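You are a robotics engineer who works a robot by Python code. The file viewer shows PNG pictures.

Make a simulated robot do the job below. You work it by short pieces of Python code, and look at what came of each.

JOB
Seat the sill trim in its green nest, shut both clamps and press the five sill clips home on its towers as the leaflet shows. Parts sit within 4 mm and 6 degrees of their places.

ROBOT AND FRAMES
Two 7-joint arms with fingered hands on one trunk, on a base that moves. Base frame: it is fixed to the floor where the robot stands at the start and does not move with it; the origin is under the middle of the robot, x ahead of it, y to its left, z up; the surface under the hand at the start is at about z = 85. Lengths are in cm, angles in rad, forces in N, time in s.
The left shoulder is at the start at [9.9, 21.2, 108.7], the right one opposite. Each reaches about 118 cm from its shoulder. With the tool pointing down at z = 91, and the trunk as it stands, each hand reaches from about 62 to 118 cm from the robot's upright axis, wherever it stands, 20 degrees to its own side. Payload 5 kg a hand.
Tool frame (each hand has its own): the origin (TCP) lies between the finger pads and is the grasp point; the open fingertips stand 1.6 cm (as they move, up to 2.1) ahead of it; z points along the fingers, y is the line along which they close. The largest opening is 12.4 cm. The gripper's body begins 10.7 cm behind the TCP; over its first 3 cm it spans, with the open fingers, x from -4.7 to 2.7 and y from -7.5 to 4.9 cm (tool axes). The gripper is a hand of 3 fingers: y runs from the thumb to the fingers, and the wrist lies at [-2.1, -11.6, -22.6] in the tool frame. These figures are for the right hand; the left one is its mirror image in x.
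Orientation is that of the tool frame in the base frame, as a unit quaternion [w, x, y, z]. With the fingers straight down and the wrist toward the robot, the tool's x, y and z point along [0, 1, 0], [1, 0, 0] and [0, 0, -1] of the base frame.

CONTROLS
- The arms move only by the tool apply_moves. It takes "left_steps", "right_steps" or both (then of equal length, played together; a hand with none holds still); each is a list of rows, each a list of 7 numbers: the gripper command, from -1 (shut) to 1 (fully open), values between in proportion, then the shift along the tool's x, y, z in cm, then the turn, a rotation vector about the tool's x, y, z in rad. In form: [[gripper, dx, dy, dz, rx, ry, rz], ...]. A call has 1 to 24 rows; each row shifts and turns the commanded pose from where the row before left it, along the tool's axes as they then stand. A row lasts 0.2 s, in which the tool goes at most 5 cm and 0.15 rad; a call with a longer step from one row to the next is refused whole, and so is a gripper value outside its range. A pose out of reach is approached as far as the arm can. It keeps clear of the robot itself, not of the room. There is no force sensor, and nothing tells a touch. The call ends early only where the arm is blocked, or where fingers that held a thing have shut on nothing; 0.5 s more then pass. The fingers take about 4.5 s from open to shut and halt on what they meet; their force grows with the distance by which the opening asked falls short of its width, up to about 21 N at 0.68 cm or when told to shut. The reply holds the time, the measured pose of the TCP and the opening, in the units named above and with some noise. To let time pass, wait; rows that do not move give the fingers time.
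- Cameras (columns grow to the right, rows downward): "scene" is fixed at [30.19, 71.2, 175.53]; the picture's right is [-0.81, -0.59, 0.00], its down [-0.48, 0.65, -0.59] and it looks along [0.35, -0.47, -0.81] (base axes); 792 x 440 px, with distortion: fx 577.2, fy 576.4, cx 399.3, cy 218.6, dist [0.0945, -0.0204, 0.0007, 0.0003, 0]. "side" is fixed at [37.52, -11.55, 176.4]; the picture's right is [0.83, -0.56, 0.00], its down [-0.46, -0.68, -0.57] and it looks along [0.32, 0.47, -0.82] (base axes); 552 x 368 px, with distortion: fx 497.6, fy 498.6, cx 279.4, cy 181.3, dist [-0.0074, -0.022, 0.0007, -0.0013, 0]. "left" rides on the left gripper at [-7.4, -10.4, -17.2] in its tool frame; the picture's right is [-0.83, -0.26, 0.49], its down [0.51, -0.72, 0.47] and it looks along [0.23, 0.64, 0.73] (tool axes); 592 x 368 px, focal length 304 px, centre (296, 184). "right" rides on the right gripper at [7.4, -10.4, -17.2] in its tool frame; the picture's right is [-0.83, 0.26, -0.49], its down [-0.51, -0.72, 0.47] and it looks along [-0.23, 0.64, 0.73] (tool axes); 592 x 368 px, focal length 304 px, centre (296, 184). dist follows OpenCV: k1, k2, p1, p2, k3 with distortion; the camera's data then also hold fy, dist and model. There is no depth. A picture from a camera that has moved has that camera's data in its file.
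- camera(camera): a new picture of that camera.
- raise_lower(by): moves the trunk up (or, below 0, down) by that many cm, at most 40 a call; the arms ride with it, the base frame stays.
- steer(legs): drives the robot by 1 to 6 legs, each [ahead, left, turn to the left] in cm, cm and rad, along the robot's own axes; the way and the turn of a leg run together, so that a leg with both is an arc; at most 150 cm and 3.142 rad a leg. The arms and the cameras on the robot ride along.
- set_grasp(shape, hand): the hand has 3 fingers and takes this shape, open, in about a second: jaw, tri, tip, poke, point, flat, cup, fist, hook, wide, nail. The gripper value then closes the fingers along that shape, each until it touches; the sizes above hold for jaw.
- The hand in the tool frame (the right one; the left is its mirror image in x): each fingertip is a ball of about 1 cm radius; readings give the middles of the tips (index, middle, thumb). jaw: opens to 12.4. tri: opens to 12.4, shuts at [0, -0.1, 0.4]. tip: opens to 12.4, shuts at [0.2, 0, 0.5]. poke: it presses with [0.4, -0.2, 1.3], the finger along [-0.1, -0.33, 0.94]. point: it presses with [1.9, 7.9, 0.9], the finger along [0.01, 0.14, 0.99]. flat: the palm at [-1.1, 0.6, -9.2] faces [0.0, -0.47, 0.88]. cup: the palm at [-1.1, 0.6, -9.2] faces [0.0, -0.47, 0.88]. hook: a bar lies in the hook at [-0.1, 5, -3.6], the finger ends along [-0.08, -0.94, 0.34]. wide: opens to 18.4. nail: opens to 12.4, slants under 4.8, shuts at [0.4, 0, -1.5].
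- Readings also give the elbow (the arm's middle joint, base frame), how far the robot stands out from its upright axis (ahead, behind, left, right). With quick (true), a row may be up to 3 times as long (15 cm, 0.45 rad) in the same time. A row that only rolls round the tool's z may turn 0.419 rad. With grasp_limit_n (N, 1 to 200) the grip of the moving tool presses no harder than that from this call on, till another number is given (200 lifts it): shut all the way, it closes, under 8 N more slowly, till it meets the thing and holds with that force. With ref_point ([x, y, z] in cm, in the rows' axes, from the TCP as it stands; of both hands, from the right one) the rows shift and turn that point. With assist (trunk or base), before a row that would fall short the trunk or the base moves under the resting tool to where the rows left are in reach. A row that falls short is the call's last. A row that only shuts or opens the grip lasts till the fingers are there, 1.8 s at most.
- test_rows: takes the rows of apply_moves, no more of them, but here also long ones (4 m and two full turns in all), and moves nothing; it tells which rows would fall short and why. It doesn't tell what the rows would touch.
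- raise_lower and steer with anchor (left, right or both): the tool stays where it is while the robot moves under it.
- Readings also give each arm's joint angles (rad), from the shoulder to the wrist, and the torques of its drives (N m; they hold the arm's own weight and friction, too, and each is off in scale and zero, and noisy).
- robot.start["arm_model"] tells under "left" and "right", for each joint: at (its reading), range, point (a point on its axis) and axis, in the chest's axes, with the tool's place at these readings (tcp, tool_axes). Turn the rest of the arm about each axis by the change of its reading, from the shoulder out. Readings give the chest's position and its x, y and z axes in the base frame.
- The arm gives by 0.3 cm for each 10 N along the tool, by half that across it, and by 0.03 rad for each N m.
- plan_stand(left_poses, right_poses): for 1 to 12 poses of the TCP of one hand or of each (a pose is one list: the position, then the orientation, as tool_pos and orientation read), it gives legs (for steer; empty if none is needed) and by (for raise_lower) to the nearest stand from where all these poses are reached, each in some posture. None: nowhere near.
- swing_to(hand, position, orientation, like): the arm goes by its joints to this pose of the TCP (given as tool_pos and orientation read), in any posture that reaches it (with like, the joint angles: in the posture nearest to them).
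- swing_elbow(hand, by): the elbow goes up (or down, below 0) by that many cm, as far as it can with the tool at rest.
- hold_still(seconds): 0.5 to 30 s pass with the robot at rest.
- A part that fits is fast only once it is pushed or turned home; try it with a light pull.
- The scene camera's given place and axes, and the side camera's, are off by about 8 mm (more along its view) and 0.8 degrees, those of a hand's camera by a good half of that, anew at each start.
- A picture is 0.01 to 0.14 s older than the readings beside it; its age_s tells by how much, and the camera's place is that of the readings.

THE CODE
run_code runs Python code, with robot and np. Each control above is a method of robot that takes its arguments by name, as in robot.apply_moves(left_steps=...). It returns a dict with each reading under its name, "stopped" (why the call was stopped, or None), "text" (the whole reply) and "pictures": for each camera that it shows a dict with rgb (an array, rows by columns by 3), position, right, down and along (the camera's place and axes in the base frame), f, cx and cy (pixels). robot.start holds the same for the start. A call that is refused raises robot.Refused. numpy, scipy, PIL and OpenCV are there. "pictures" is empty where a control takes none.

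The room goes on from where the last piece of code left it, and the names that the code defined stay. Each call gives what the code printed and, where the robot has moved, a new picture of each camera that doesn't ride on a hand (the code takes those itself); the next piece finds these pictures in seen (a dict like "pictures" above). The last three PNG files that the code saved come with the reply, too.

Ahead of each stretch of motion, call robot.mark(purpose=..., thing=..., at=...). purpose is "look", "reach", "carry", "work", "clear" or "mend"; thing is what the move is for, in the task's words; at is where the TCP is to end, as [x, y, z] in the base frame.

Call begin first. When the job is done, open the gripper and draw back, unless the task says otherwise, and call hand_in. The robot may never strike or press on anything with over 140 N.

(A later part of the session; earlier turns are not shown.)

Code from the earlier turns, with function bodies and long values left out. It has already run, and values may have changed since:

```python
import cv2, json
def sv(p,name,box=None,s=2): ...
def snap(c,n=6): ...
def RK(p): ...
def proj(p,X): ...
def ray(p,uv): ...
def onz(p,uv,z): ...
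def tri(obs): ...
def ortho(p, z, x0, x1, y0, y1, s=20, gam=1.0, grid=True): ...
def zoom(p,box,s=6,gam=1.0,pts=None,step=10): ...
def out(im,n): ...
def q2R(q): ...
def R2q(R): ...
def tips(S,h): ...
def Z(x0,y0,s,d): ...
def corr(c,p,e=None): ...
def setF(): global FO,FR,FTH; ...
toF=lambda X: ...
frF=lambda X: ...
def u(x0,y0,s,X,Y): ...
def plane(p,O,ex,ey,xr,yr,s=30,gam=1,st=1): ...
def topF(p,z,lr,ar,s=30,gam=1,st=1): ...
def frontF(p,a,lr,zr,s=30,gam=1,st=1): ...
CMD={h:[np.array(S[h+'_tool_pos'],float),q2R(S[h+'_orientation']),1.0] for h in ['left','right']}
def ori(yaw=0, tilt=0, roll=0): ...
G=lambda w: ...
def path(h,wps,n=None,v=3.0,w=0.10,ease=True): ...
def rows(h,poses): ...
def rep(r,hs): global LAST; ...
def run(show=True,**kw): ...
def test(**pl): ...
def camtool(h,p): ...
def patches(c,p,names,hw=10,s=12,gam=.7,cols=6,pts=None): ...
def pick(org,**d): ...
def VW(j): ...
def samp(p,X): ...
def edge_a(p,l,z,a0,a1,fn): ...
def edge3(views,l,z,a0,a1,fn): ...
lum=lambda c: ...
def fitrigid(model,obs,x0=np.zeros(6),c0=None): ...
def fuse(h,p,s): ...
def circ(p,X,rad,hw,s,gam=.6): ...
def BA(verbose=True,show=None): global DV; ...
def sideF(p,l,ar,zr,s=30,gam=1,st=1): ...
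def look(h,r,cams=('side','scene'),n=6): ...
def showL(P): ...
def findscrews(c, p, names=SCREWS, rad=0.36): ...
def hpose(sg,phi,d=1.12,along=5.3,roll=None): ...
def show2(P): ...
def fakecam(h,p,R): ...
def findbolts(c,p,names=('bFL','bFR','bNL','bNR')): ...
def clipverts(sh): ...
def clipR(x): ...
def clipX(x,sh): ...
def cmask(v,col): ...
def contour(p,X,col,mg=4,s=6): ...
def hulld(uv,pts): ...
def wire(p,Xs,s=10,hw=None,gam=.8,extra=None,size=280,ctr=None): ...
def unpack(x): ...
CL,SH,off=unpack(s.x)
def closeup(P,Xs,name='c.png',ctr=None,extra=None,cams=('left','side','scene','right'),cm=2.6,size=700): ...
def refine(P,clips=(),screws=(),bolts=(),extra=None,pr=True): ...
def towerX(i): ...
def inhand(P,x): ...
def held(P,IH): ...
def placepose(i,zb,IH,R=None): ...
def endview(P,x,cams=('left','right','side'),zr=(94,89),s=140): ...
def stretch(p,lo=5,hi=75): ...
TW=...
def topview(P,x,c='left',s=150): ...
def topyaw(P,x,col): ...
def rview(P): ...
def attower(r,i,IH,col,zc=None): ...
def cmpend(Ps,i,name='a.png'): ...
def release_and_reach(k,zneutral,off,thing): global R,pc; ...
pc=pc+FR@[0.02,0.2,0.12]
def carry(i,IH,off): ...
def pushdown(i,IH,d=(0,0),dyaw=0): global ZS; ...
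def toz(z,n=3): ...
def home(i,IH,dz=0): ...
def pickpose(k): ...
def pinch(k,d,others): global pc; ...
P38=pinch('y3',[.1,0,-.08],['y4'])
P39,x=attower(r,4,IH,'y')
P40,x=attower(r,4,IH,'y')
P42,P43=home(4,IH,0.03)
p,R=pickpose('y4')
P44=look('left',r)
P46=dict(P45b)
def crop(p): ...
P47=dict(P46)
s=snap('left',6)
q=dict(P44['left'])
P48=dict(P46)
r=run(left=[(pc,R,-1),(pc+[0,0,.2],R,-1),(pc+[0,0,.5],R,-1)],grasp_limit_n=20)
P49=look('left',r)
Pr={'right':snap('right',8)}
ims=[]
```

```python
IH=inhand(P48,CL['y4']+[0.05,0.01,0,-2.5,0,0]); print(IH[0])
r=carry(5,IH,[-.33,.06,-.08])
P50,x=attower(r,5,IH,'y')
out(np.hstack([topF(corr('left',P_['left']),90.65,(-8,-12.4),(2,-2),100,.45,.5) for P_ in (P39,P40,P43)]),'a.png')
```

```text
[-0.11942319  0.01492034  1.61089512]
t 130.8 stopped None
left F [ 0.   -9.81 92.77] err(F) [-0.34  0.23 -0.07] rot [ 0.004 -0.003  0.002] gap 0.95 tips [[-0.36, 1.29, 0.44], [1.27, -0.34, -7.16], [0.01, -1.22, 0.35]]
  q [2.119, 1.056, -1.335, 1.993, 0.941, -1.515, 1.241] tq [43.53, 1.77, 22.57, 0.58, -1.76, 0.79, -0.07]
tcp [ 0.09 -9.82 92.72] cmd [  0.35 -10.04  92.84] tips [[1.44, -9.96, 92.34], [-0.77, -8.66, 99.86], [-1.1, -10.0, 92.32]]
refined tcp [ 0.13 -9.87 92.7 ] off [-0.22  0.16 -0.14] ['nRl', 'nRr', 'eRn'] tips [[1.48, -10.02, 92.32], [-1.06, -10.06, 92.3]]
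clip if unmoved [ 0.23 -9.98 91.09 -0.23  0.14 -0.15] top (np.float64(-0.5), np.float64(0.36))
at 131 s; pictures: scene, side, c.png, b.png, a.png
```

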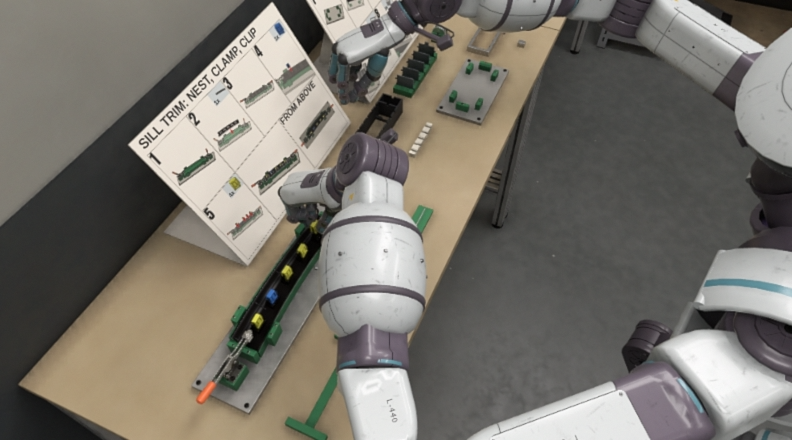

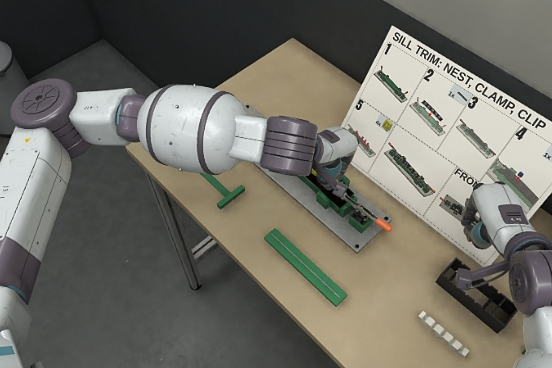

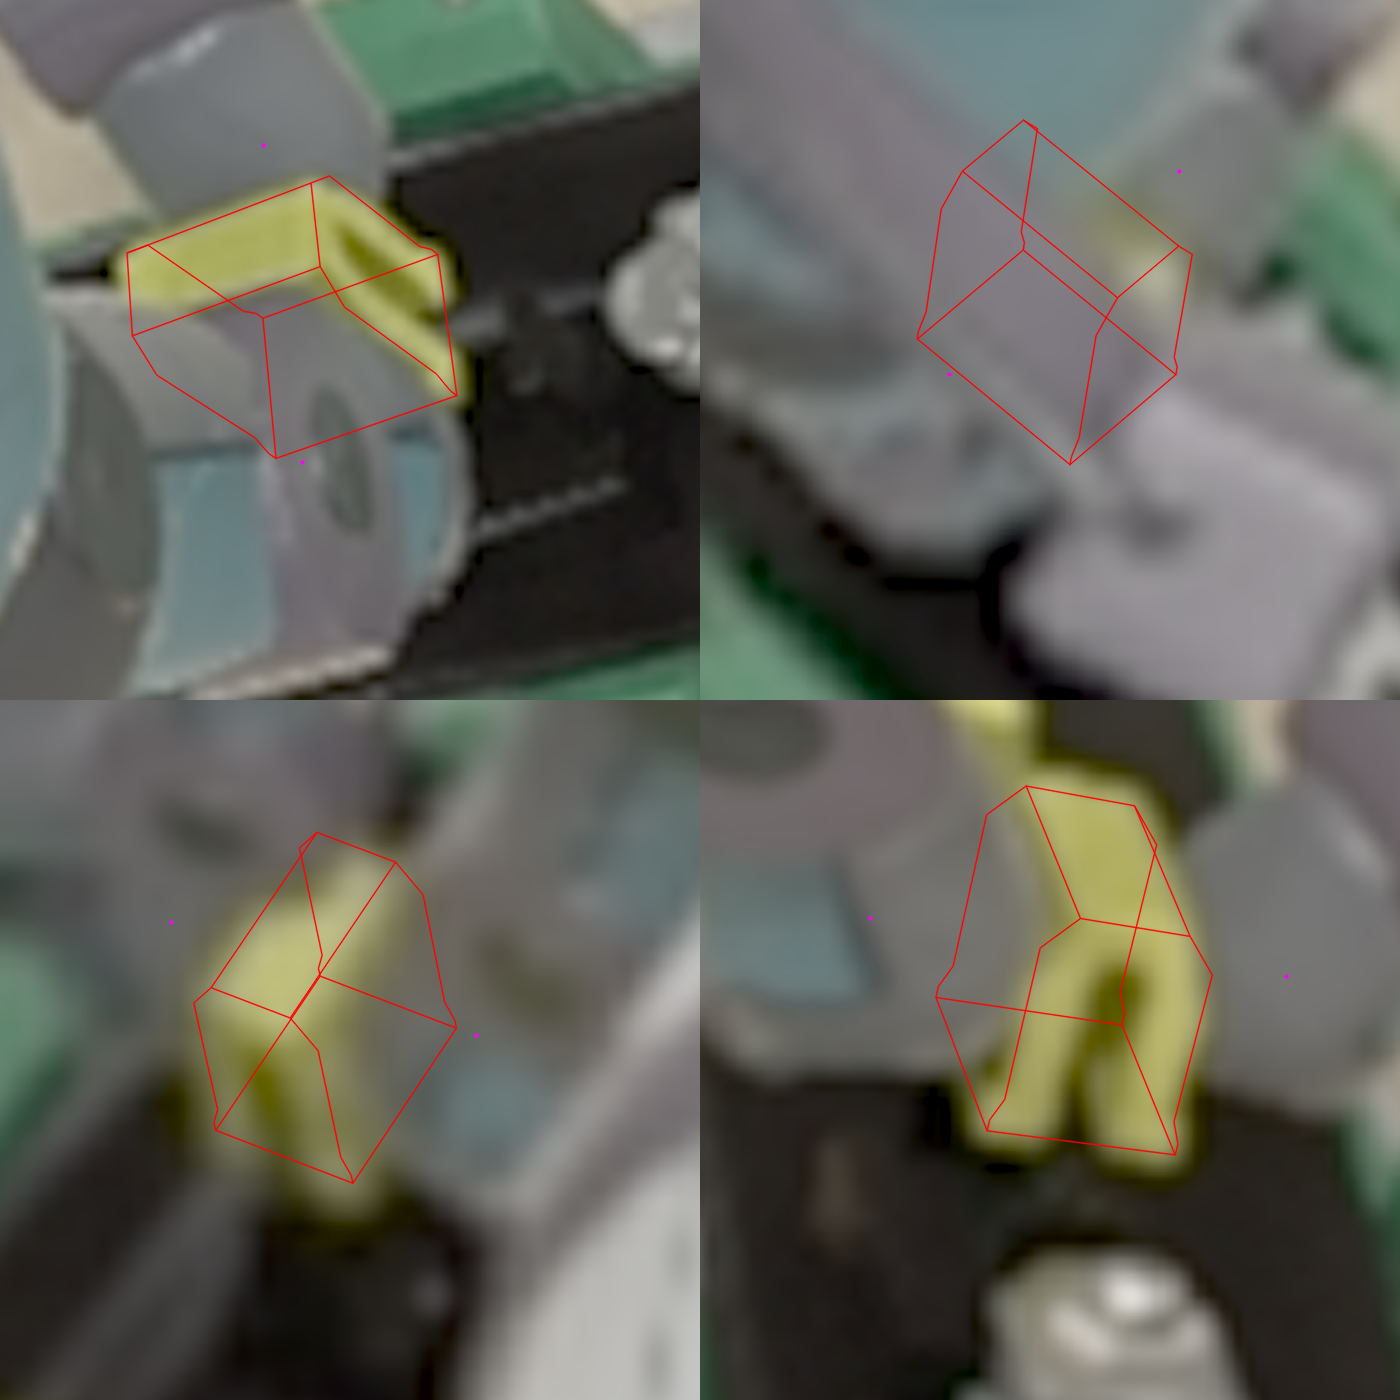

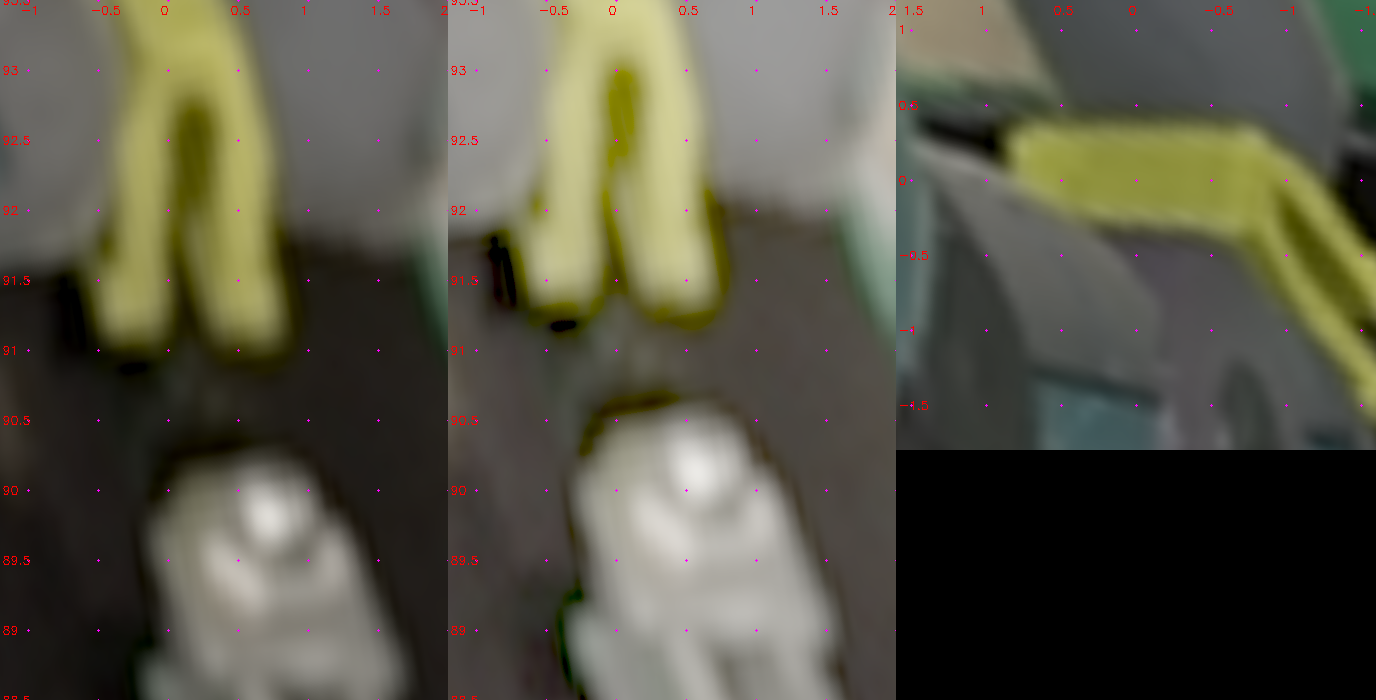

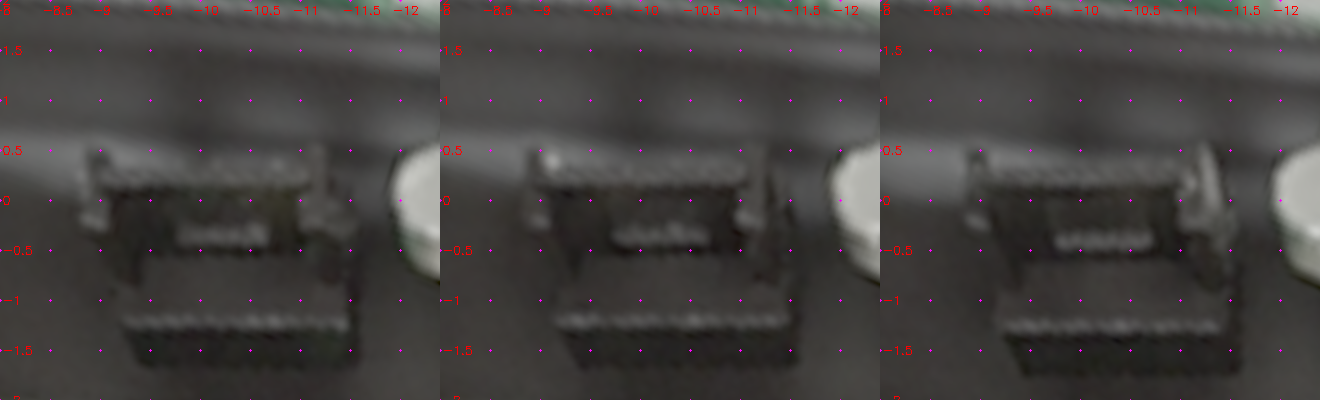

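```python
r=pushdown(5,IH,(0.0,-.07),0.5)
P51,x=attower(r,5,IH,'y',89.8); print(ZS)
```

```text
t 132.5 stopped None
left F [  0.18 -10.08  91.2 ] err(F) [-0.17  0.03  0.01] rot [0.002 0.001 0.006] gap 0.95 tips [[-0.36, 1.29, 0.44], [1.27, -0.34, -7.16], [0.01, -1.22, 0.35]]
  q [2.094, 1.052, -1.34, 1.997, 0.916, -1.51, 1.262] tq [43.0, 1.56, 22.43, 2.01, -1.5, 0.87, 0.05]
tcp [  0.18 -10.05  91.24] cmd [  0.35 -10.11  91.19] tips [[1.53, -10.18, 90.86], [-0.71, -8.91, 98.38], [-1.01, -10.24, 90.83]]
refined tcp [  0.13 -10.06  91.21] off [-0.22  0.05  0.02] ['nLr', 'nRl', 'nRr', 'eRf', 'eRn'] tips [[1.48, -10.19, 90.83], [-1.06, -10.25, 90.8]]
clip if unmoved [  0.24 -10.16  89.6    0.29   0.09  -0.02] top (np.float64(-0.1), np.float64(0.36))
90.98822683710526
at 132 s; pictures: scene, side, c.png, b.png
```

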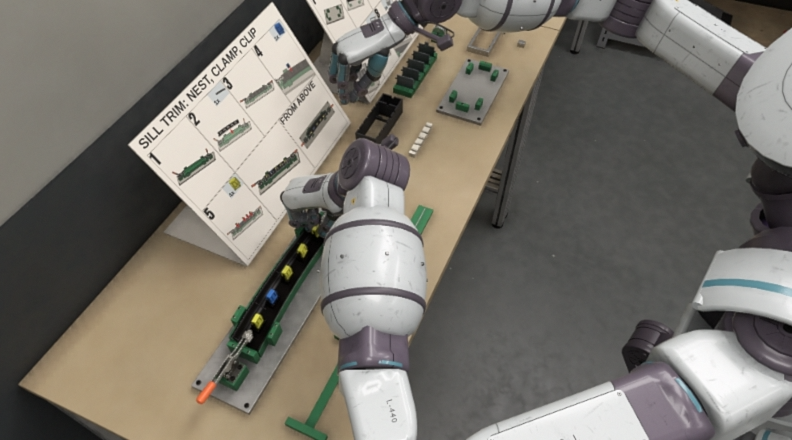

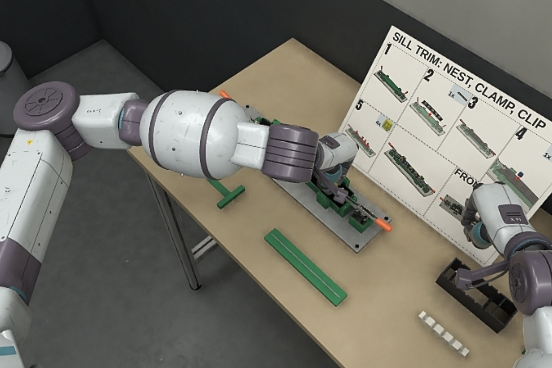

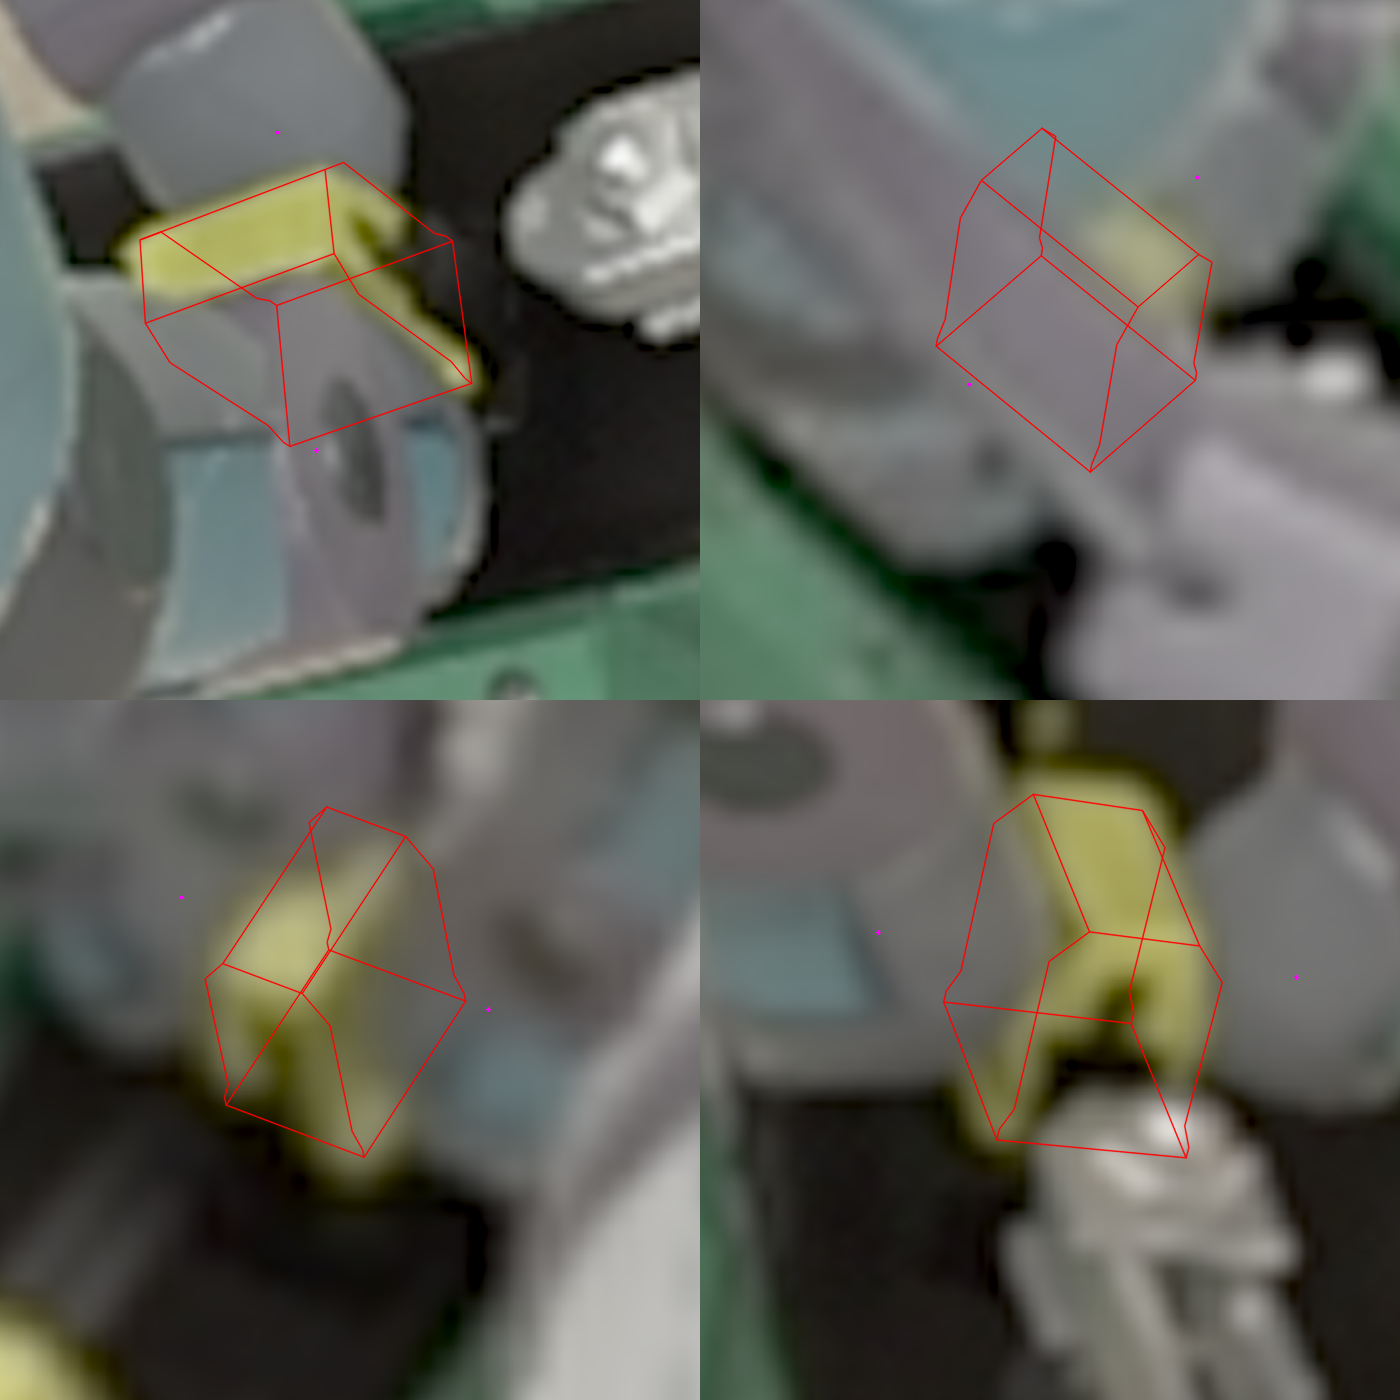

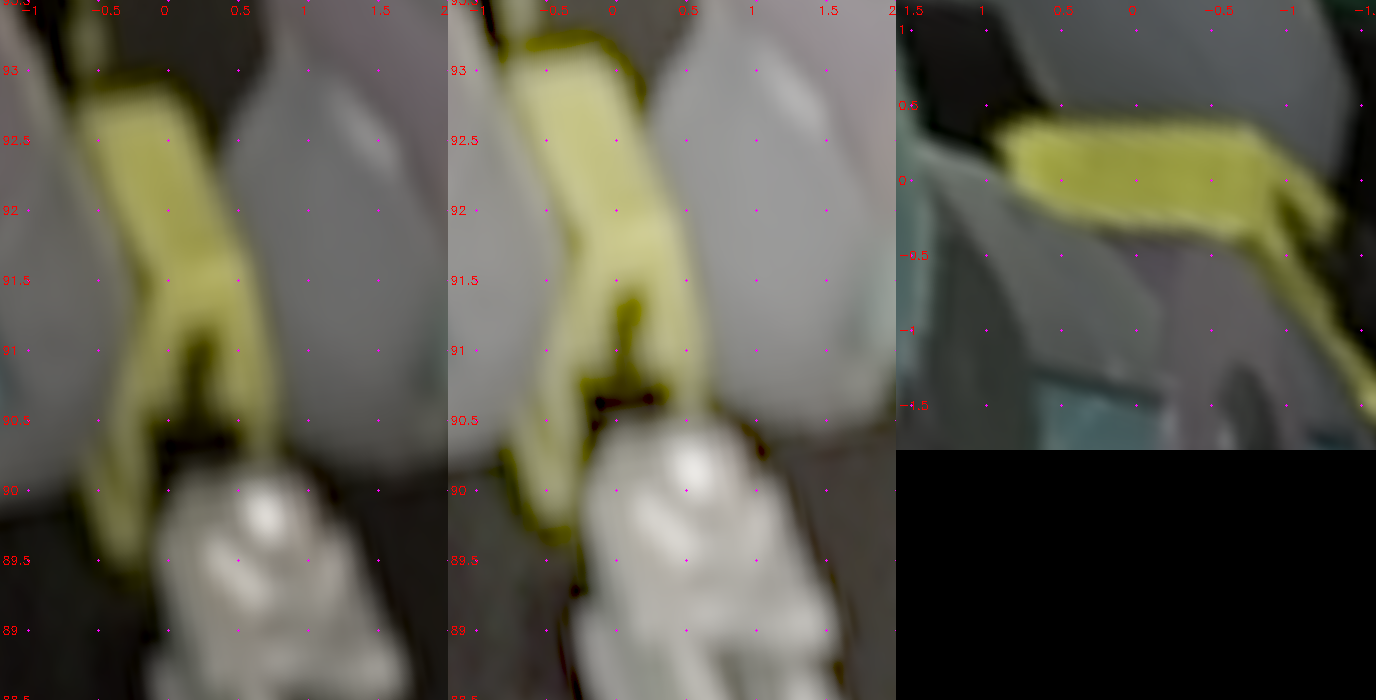

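```python
P52,P53=home(5,IH,0.03)
```

```text
t 133.4 stopped None
left F [ 0.07 -9.88 91.08] err(F) [-0.28  0.23  0.51] rot [-0.005 -0.004  0.003] gap 0.95 tips [[-0.36, 1.29, 0.44], [1.27, -0.34, -7.16], [0.01, -1.22, 0.35]]
  q [2.089, 1.056, -1.339, 2.002, 0.909, -1.504, 1.267] tq [35.99, 2.88, 16.56, 2.13, 0.59, 0.43, -0.06]
tcp [ 0.07 -9.95 91.09] cmd [  0.35 -10.11  90.57] tips [[1.42, -10.09, 90.72], [-0.87, -8.8, 98.21], [-1.12, -10.14, 90.67]]
refined tcp [  0.02 -10.    91.04] off [-0.33  0.11  0.47] ['nLr', 'nRl', 'nRr', 'eRf', 'eRn'] tips [[1.37, -10.13, 90.67], [-1.16, -10.19, 90.62]]
clip if unmoved [  0.14 -10.11  89.43   0.32  -0.24  -0.19] top (np.float64(0.5), np.float64(0.41))
t 134.3 stopped None
left F [  0.06 -10.04  91.19] err(F) [-0.28  0.07 -0.25] rot [ 0.002 -0.002  0.003] gap 0.93 tips [[-0.36, 1.29, 0.44], [1.27, -0.34, -7.16], [0.02, -1.25, 0.32]]
  q [2.107, 1.056, -1.358, 2.0, 0.92, -1.503, 1.269] tq [46.7, 0.9, 24.23, 1.78, -1.89, 1.02, 0.07]
tcp [  0.07 -10.08  91.19] cmd [  0.35 -10.11  91.44] tips [[1.42, -10.21, 90.81], [-0.82, -8.93, 98.33], [-1.15, -10.27, 90.81]]
refined tcp [  0.02 -10.02  91.14] off [-0.33  0.09 -0.3 ] ['nLr', 'nRl', 'nRr', 'eRf', 'eRn'] tips [[1.37, -10.15, 90.76], [-1.2, -10.2, 90.76]]
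clip if unmoved [  0.13 -10.12  89.53   0.27   0.1   -0.09] top (np.float64(0.7), np.float64(0.36))
at 134 s; pictures: scene, side, c.png, b.png, a.png
```

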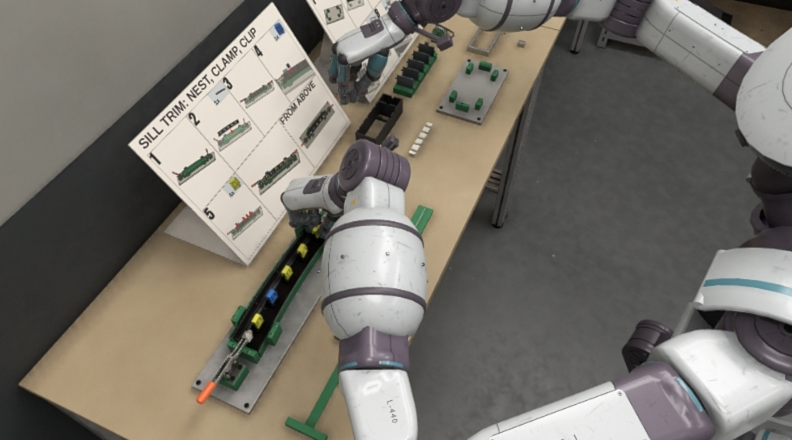

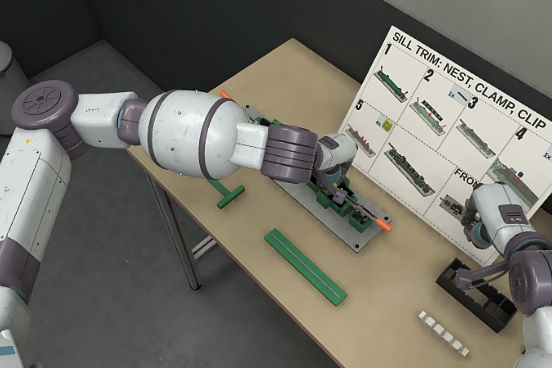

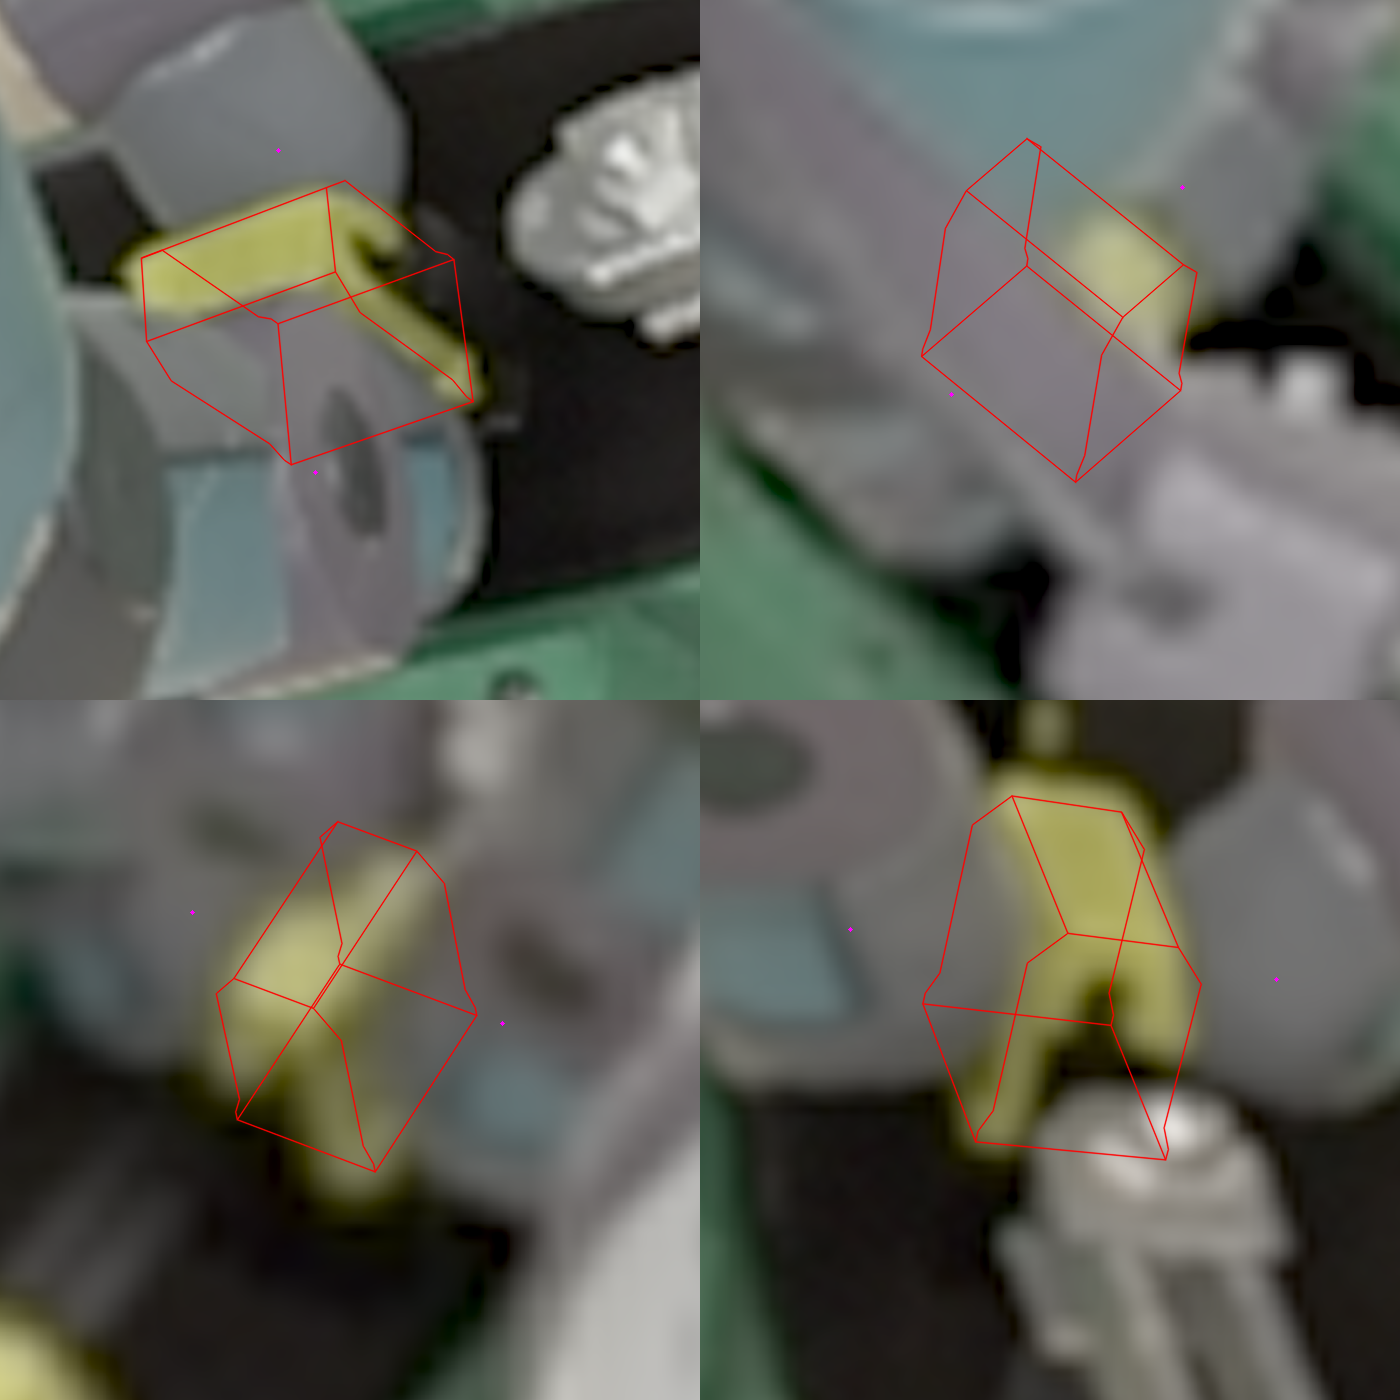

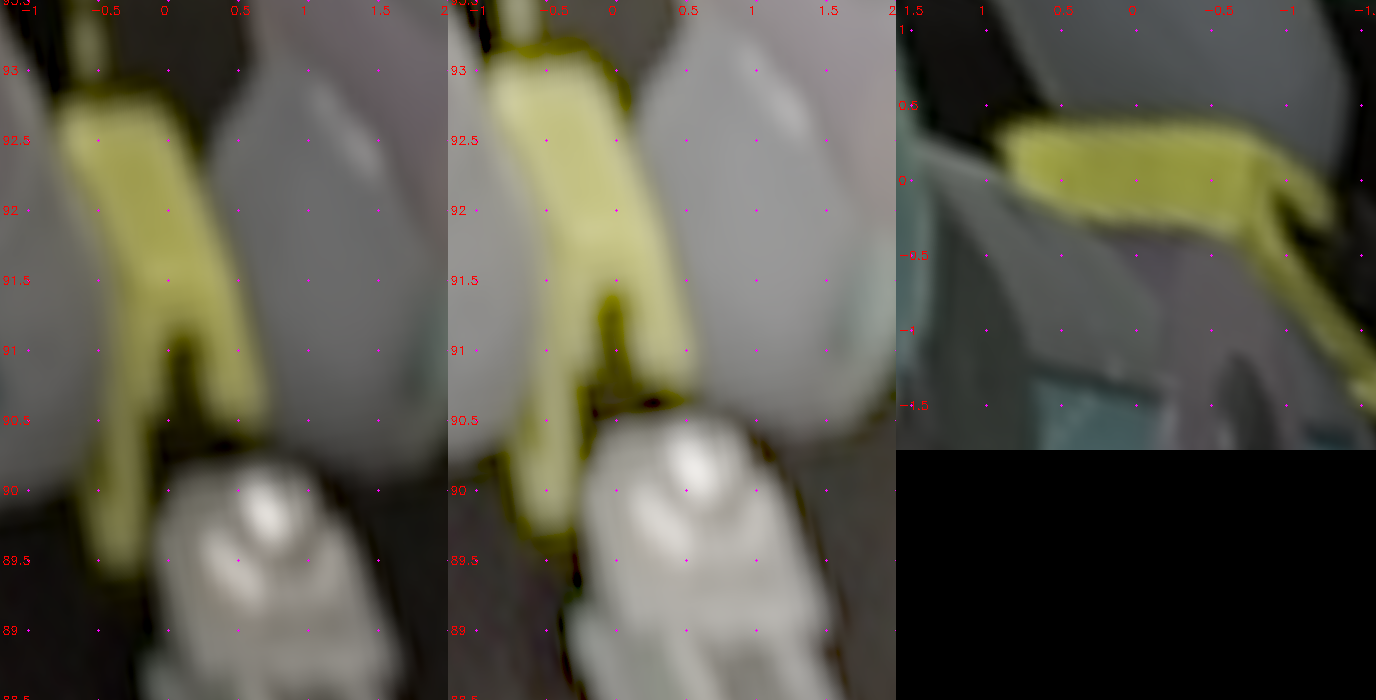

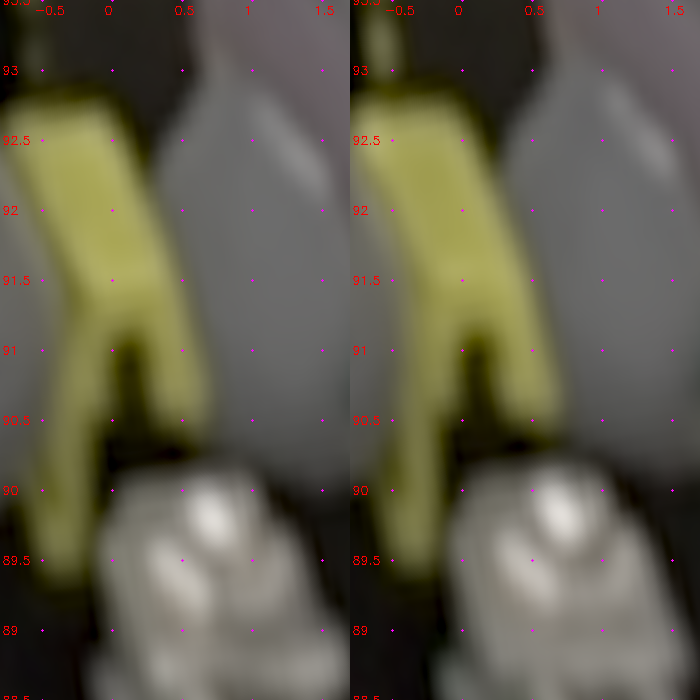

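```python
r=toz(ZS+.03+.68,2); P54,x=attower(r,5,IH,'y',89.8); cmpend([P52,P53,P54],5)
```

```text
t 134.8 stopped None
left F [  0.08 -10.03  91.24] err(F) [-0.26  0.07 -0.46] rot [0.003 0.    0.003] gap 0.94 tips [[-0.36, 1.29, 0.44], [1.27, -0.34, -7.16], [0.02, -1.25, 0.32]]
  q [2.108, 1.056, -1.356, 1.998, 0.923, -1.504, 1.265] tq [52.89, 1.62, 30.17, 0.66, -3.23, 1.72, 0.13]
tcp [  0.07 -10.03  91.21] cmd [  0.35 -10.11  91.7 ] tips [[1.43, -10.16, 90.83], [-0.8, -8.89, 98.34], [-1.15, -10.21, 90.83]]
refined tcp [ 0.05 -9.98 91.18] off [-0.3   0.13 -0.52] ['nRl', 'nRr', 'eRf', 'eRn'] tips [[1.4, -10.11, 90.8], [-1.17, -10.17, 90.8]]
clip if unmoved [  0.15 -10.08  89.57   0.29   0.21  -0.01] top (np.float64(2.5), np.float64(0.29))
at 135 s; pictures: scene, side, c.png, b.png, a.png
```

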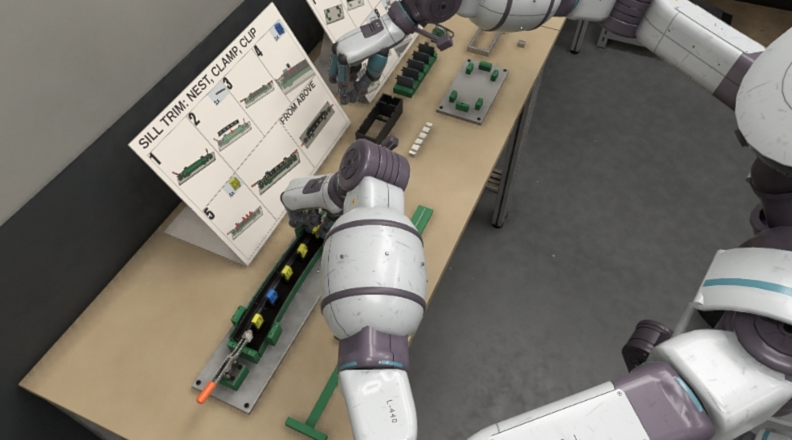

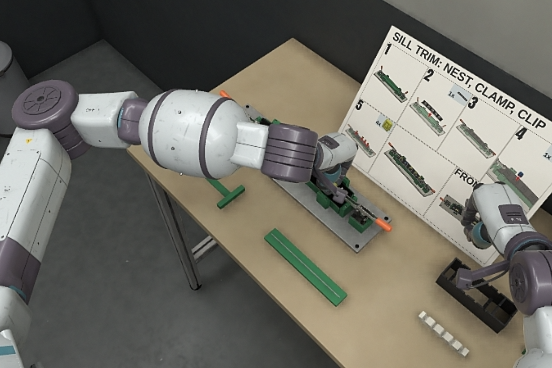

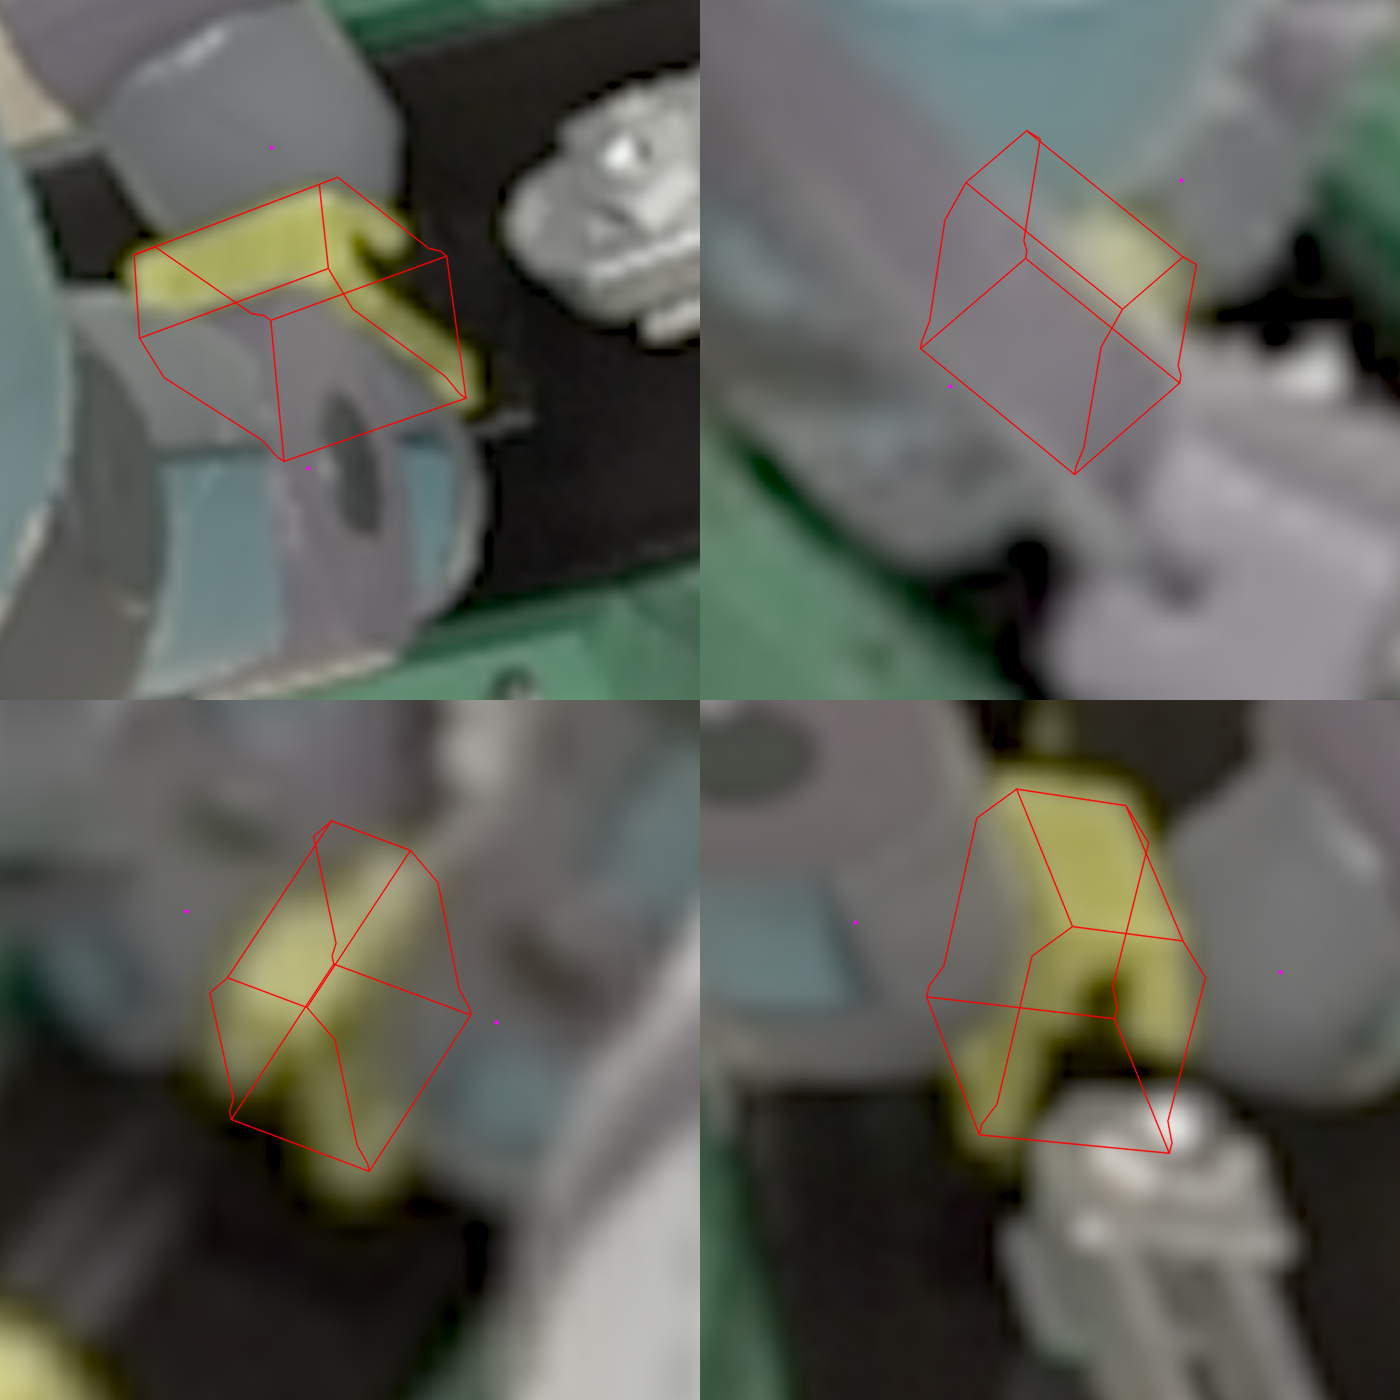

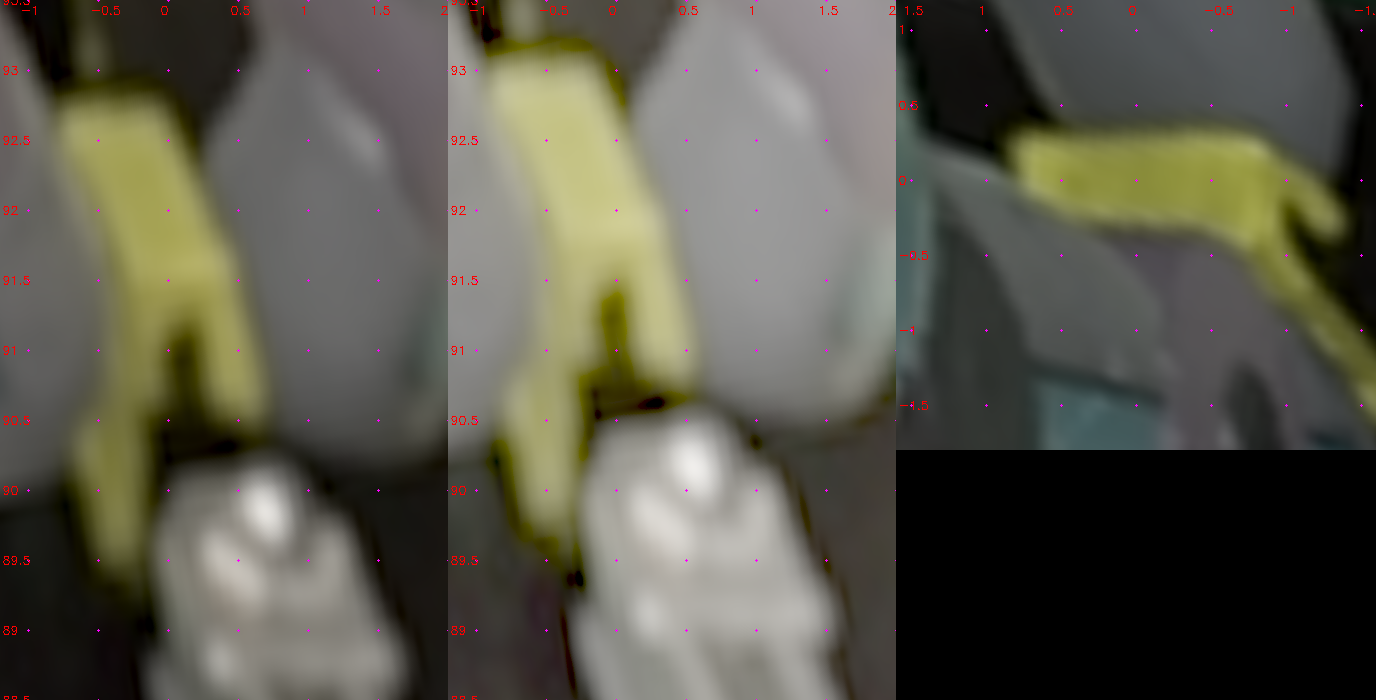

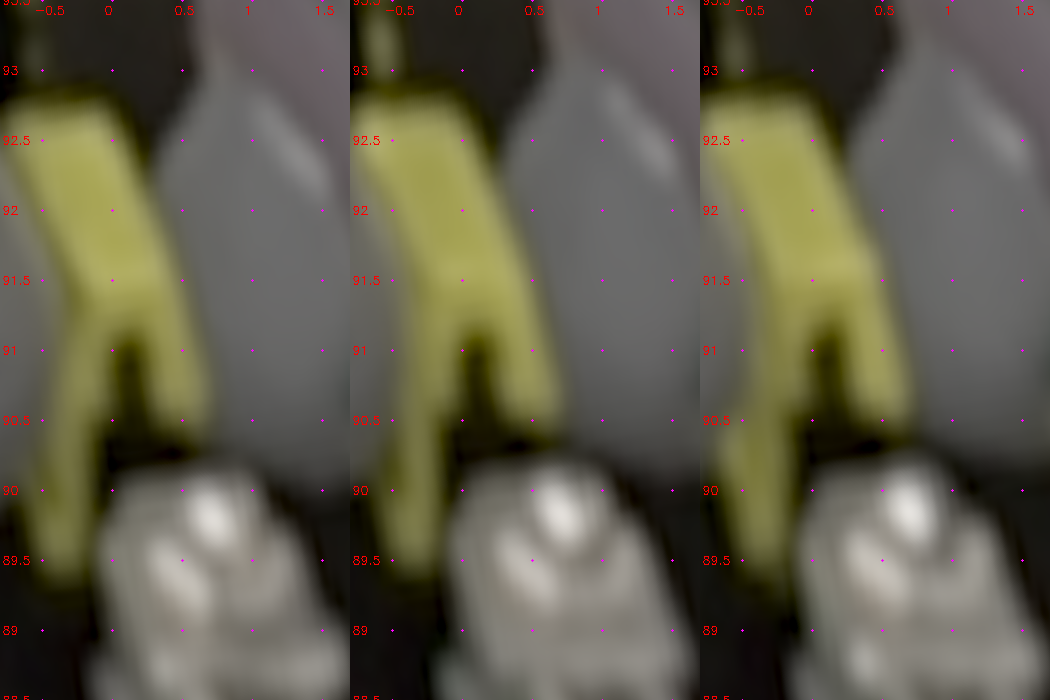

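```python
p0,R0,_=CMD['left']; pn=np.r_[p0[:2],91.18]
pl=frF([-14,0,104]); pr_=frF([-6,-42,106])
test(left=[(pn+[0,0,3],R0,-1),(pl,R0,-1)],right=[(CMD['right'][0],CMD['right'][1],-1),(pr_,CMD['right'][1],-1)])
print(pl,pr_)
```

```text
every row is in reach
left fingertips at the last pose, as now bent (base frame): [[63.2, 37.7, 103.6], [60.8, 38.5, 111.0], [60.6, 37.1, 103.6]]
right fingertips at the last pose, as now bent (base frame): [[77.8, -1.3, 105.6], [77.3, -5.0, 112.0], [77.3, -3.0, 105.4]]
[ 62.08953043  37.51287288 104.        ] [ 77.62710862  -2.31906988 106.        ]
at 135 s; pictures: scene, side
```

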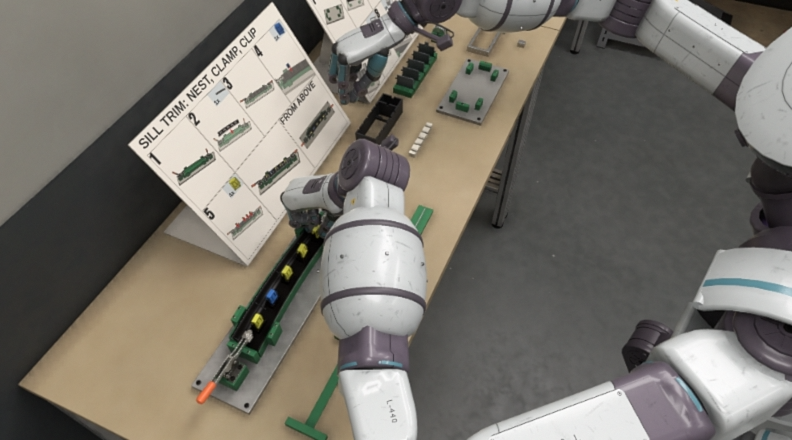

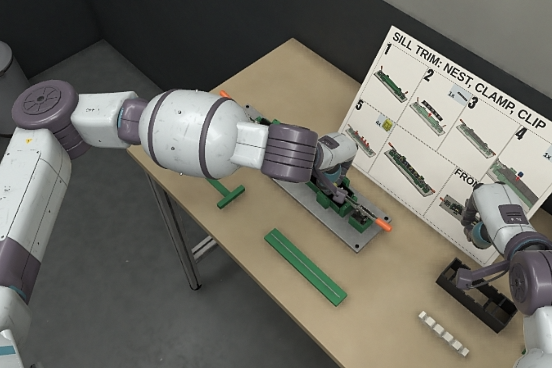

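```python
pl=frF([-18,3,103])
robot.mark(purpose='clear',thing='yellow sill clip',at=pl.round(1).tolist())
run(show=False,left=[(pn,R0,-1),(pn,R0,G(2.0))])
t=LAST['left_fingertips']; print('open',LAST['left_finger_gap'],t); assert t[0][1]>1.6 and t[2][1]<-1.7
L=path('left',[(pn+[0,0,3.2],R0,None),(pl,R0,1)],n=20)
Rr=path('right',[(pr_,None,1)],n=20)
Rr=[(p_,R_,-1 if i<4 else 1) for i,(p_,R_,g_) in enumerate(Rr)]
r=run(left=L,right=Rr)
PF={c:snap(c,8) for c in ('left','right','side','scene')}
big=lambda p,s:cv2.resize(np.clip(p['f32'],0,255).astype(np.uint8),None,fx=s,fy=s,interpolation=cv2.INTER_CUBIC)
out(big(PF['left'],2.4),'a.png'); out(big(PF['right'],2.4),'b.png')
out(np.vstack([topF(corr(c,PF[c]),90.5,(27,-27),(7,-7),26,.7,5) for c in ('side','scene')]),'c.png')
```

```text
t 136.5 stopped None
open 2.18 [[-0.15, 1.93, 0.57], [1.36, -0.35, -6.38], [0.03, -1.96, 0.34]]
t 141.0 stopped None
left F [-18.18   3.07 102.97] err(F) [-0.18  0.07 -0.03] rot [ 0.002 -0.002  0.005] gap 11.8 tips [[0.0, 7.12, 0.3], [1.21, -0.45, -5.7], [-0.06, -7.19, 0.22]]
  q [2.211, 1.494, -1.141, 2.365, 1.237, -1.62, 1.152] tq [22.32, -1.45, 18.76, -3.59, -1.46, 0.68, -0.12]
right F [ -5.9  -41.98 106.07] err(F) [0.1  0.02 0.07] rot [-0.002 -0.001 -0.   ] gap 11.07 tips [[0.05, 7.19, 0.26], [-1.38, -0.33, -5.68], [-0.03, -7.22, 0.22]]
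  q [2.19, 0.798, -1.239, 1.864, 1.497, -0.935, 0.194] tq [49.73, 2.26, 29.43, -2.2, 0.12, 1.42, -0.26]
at 142 s; pictures: scene, side, a.png, b.png, c.png
```

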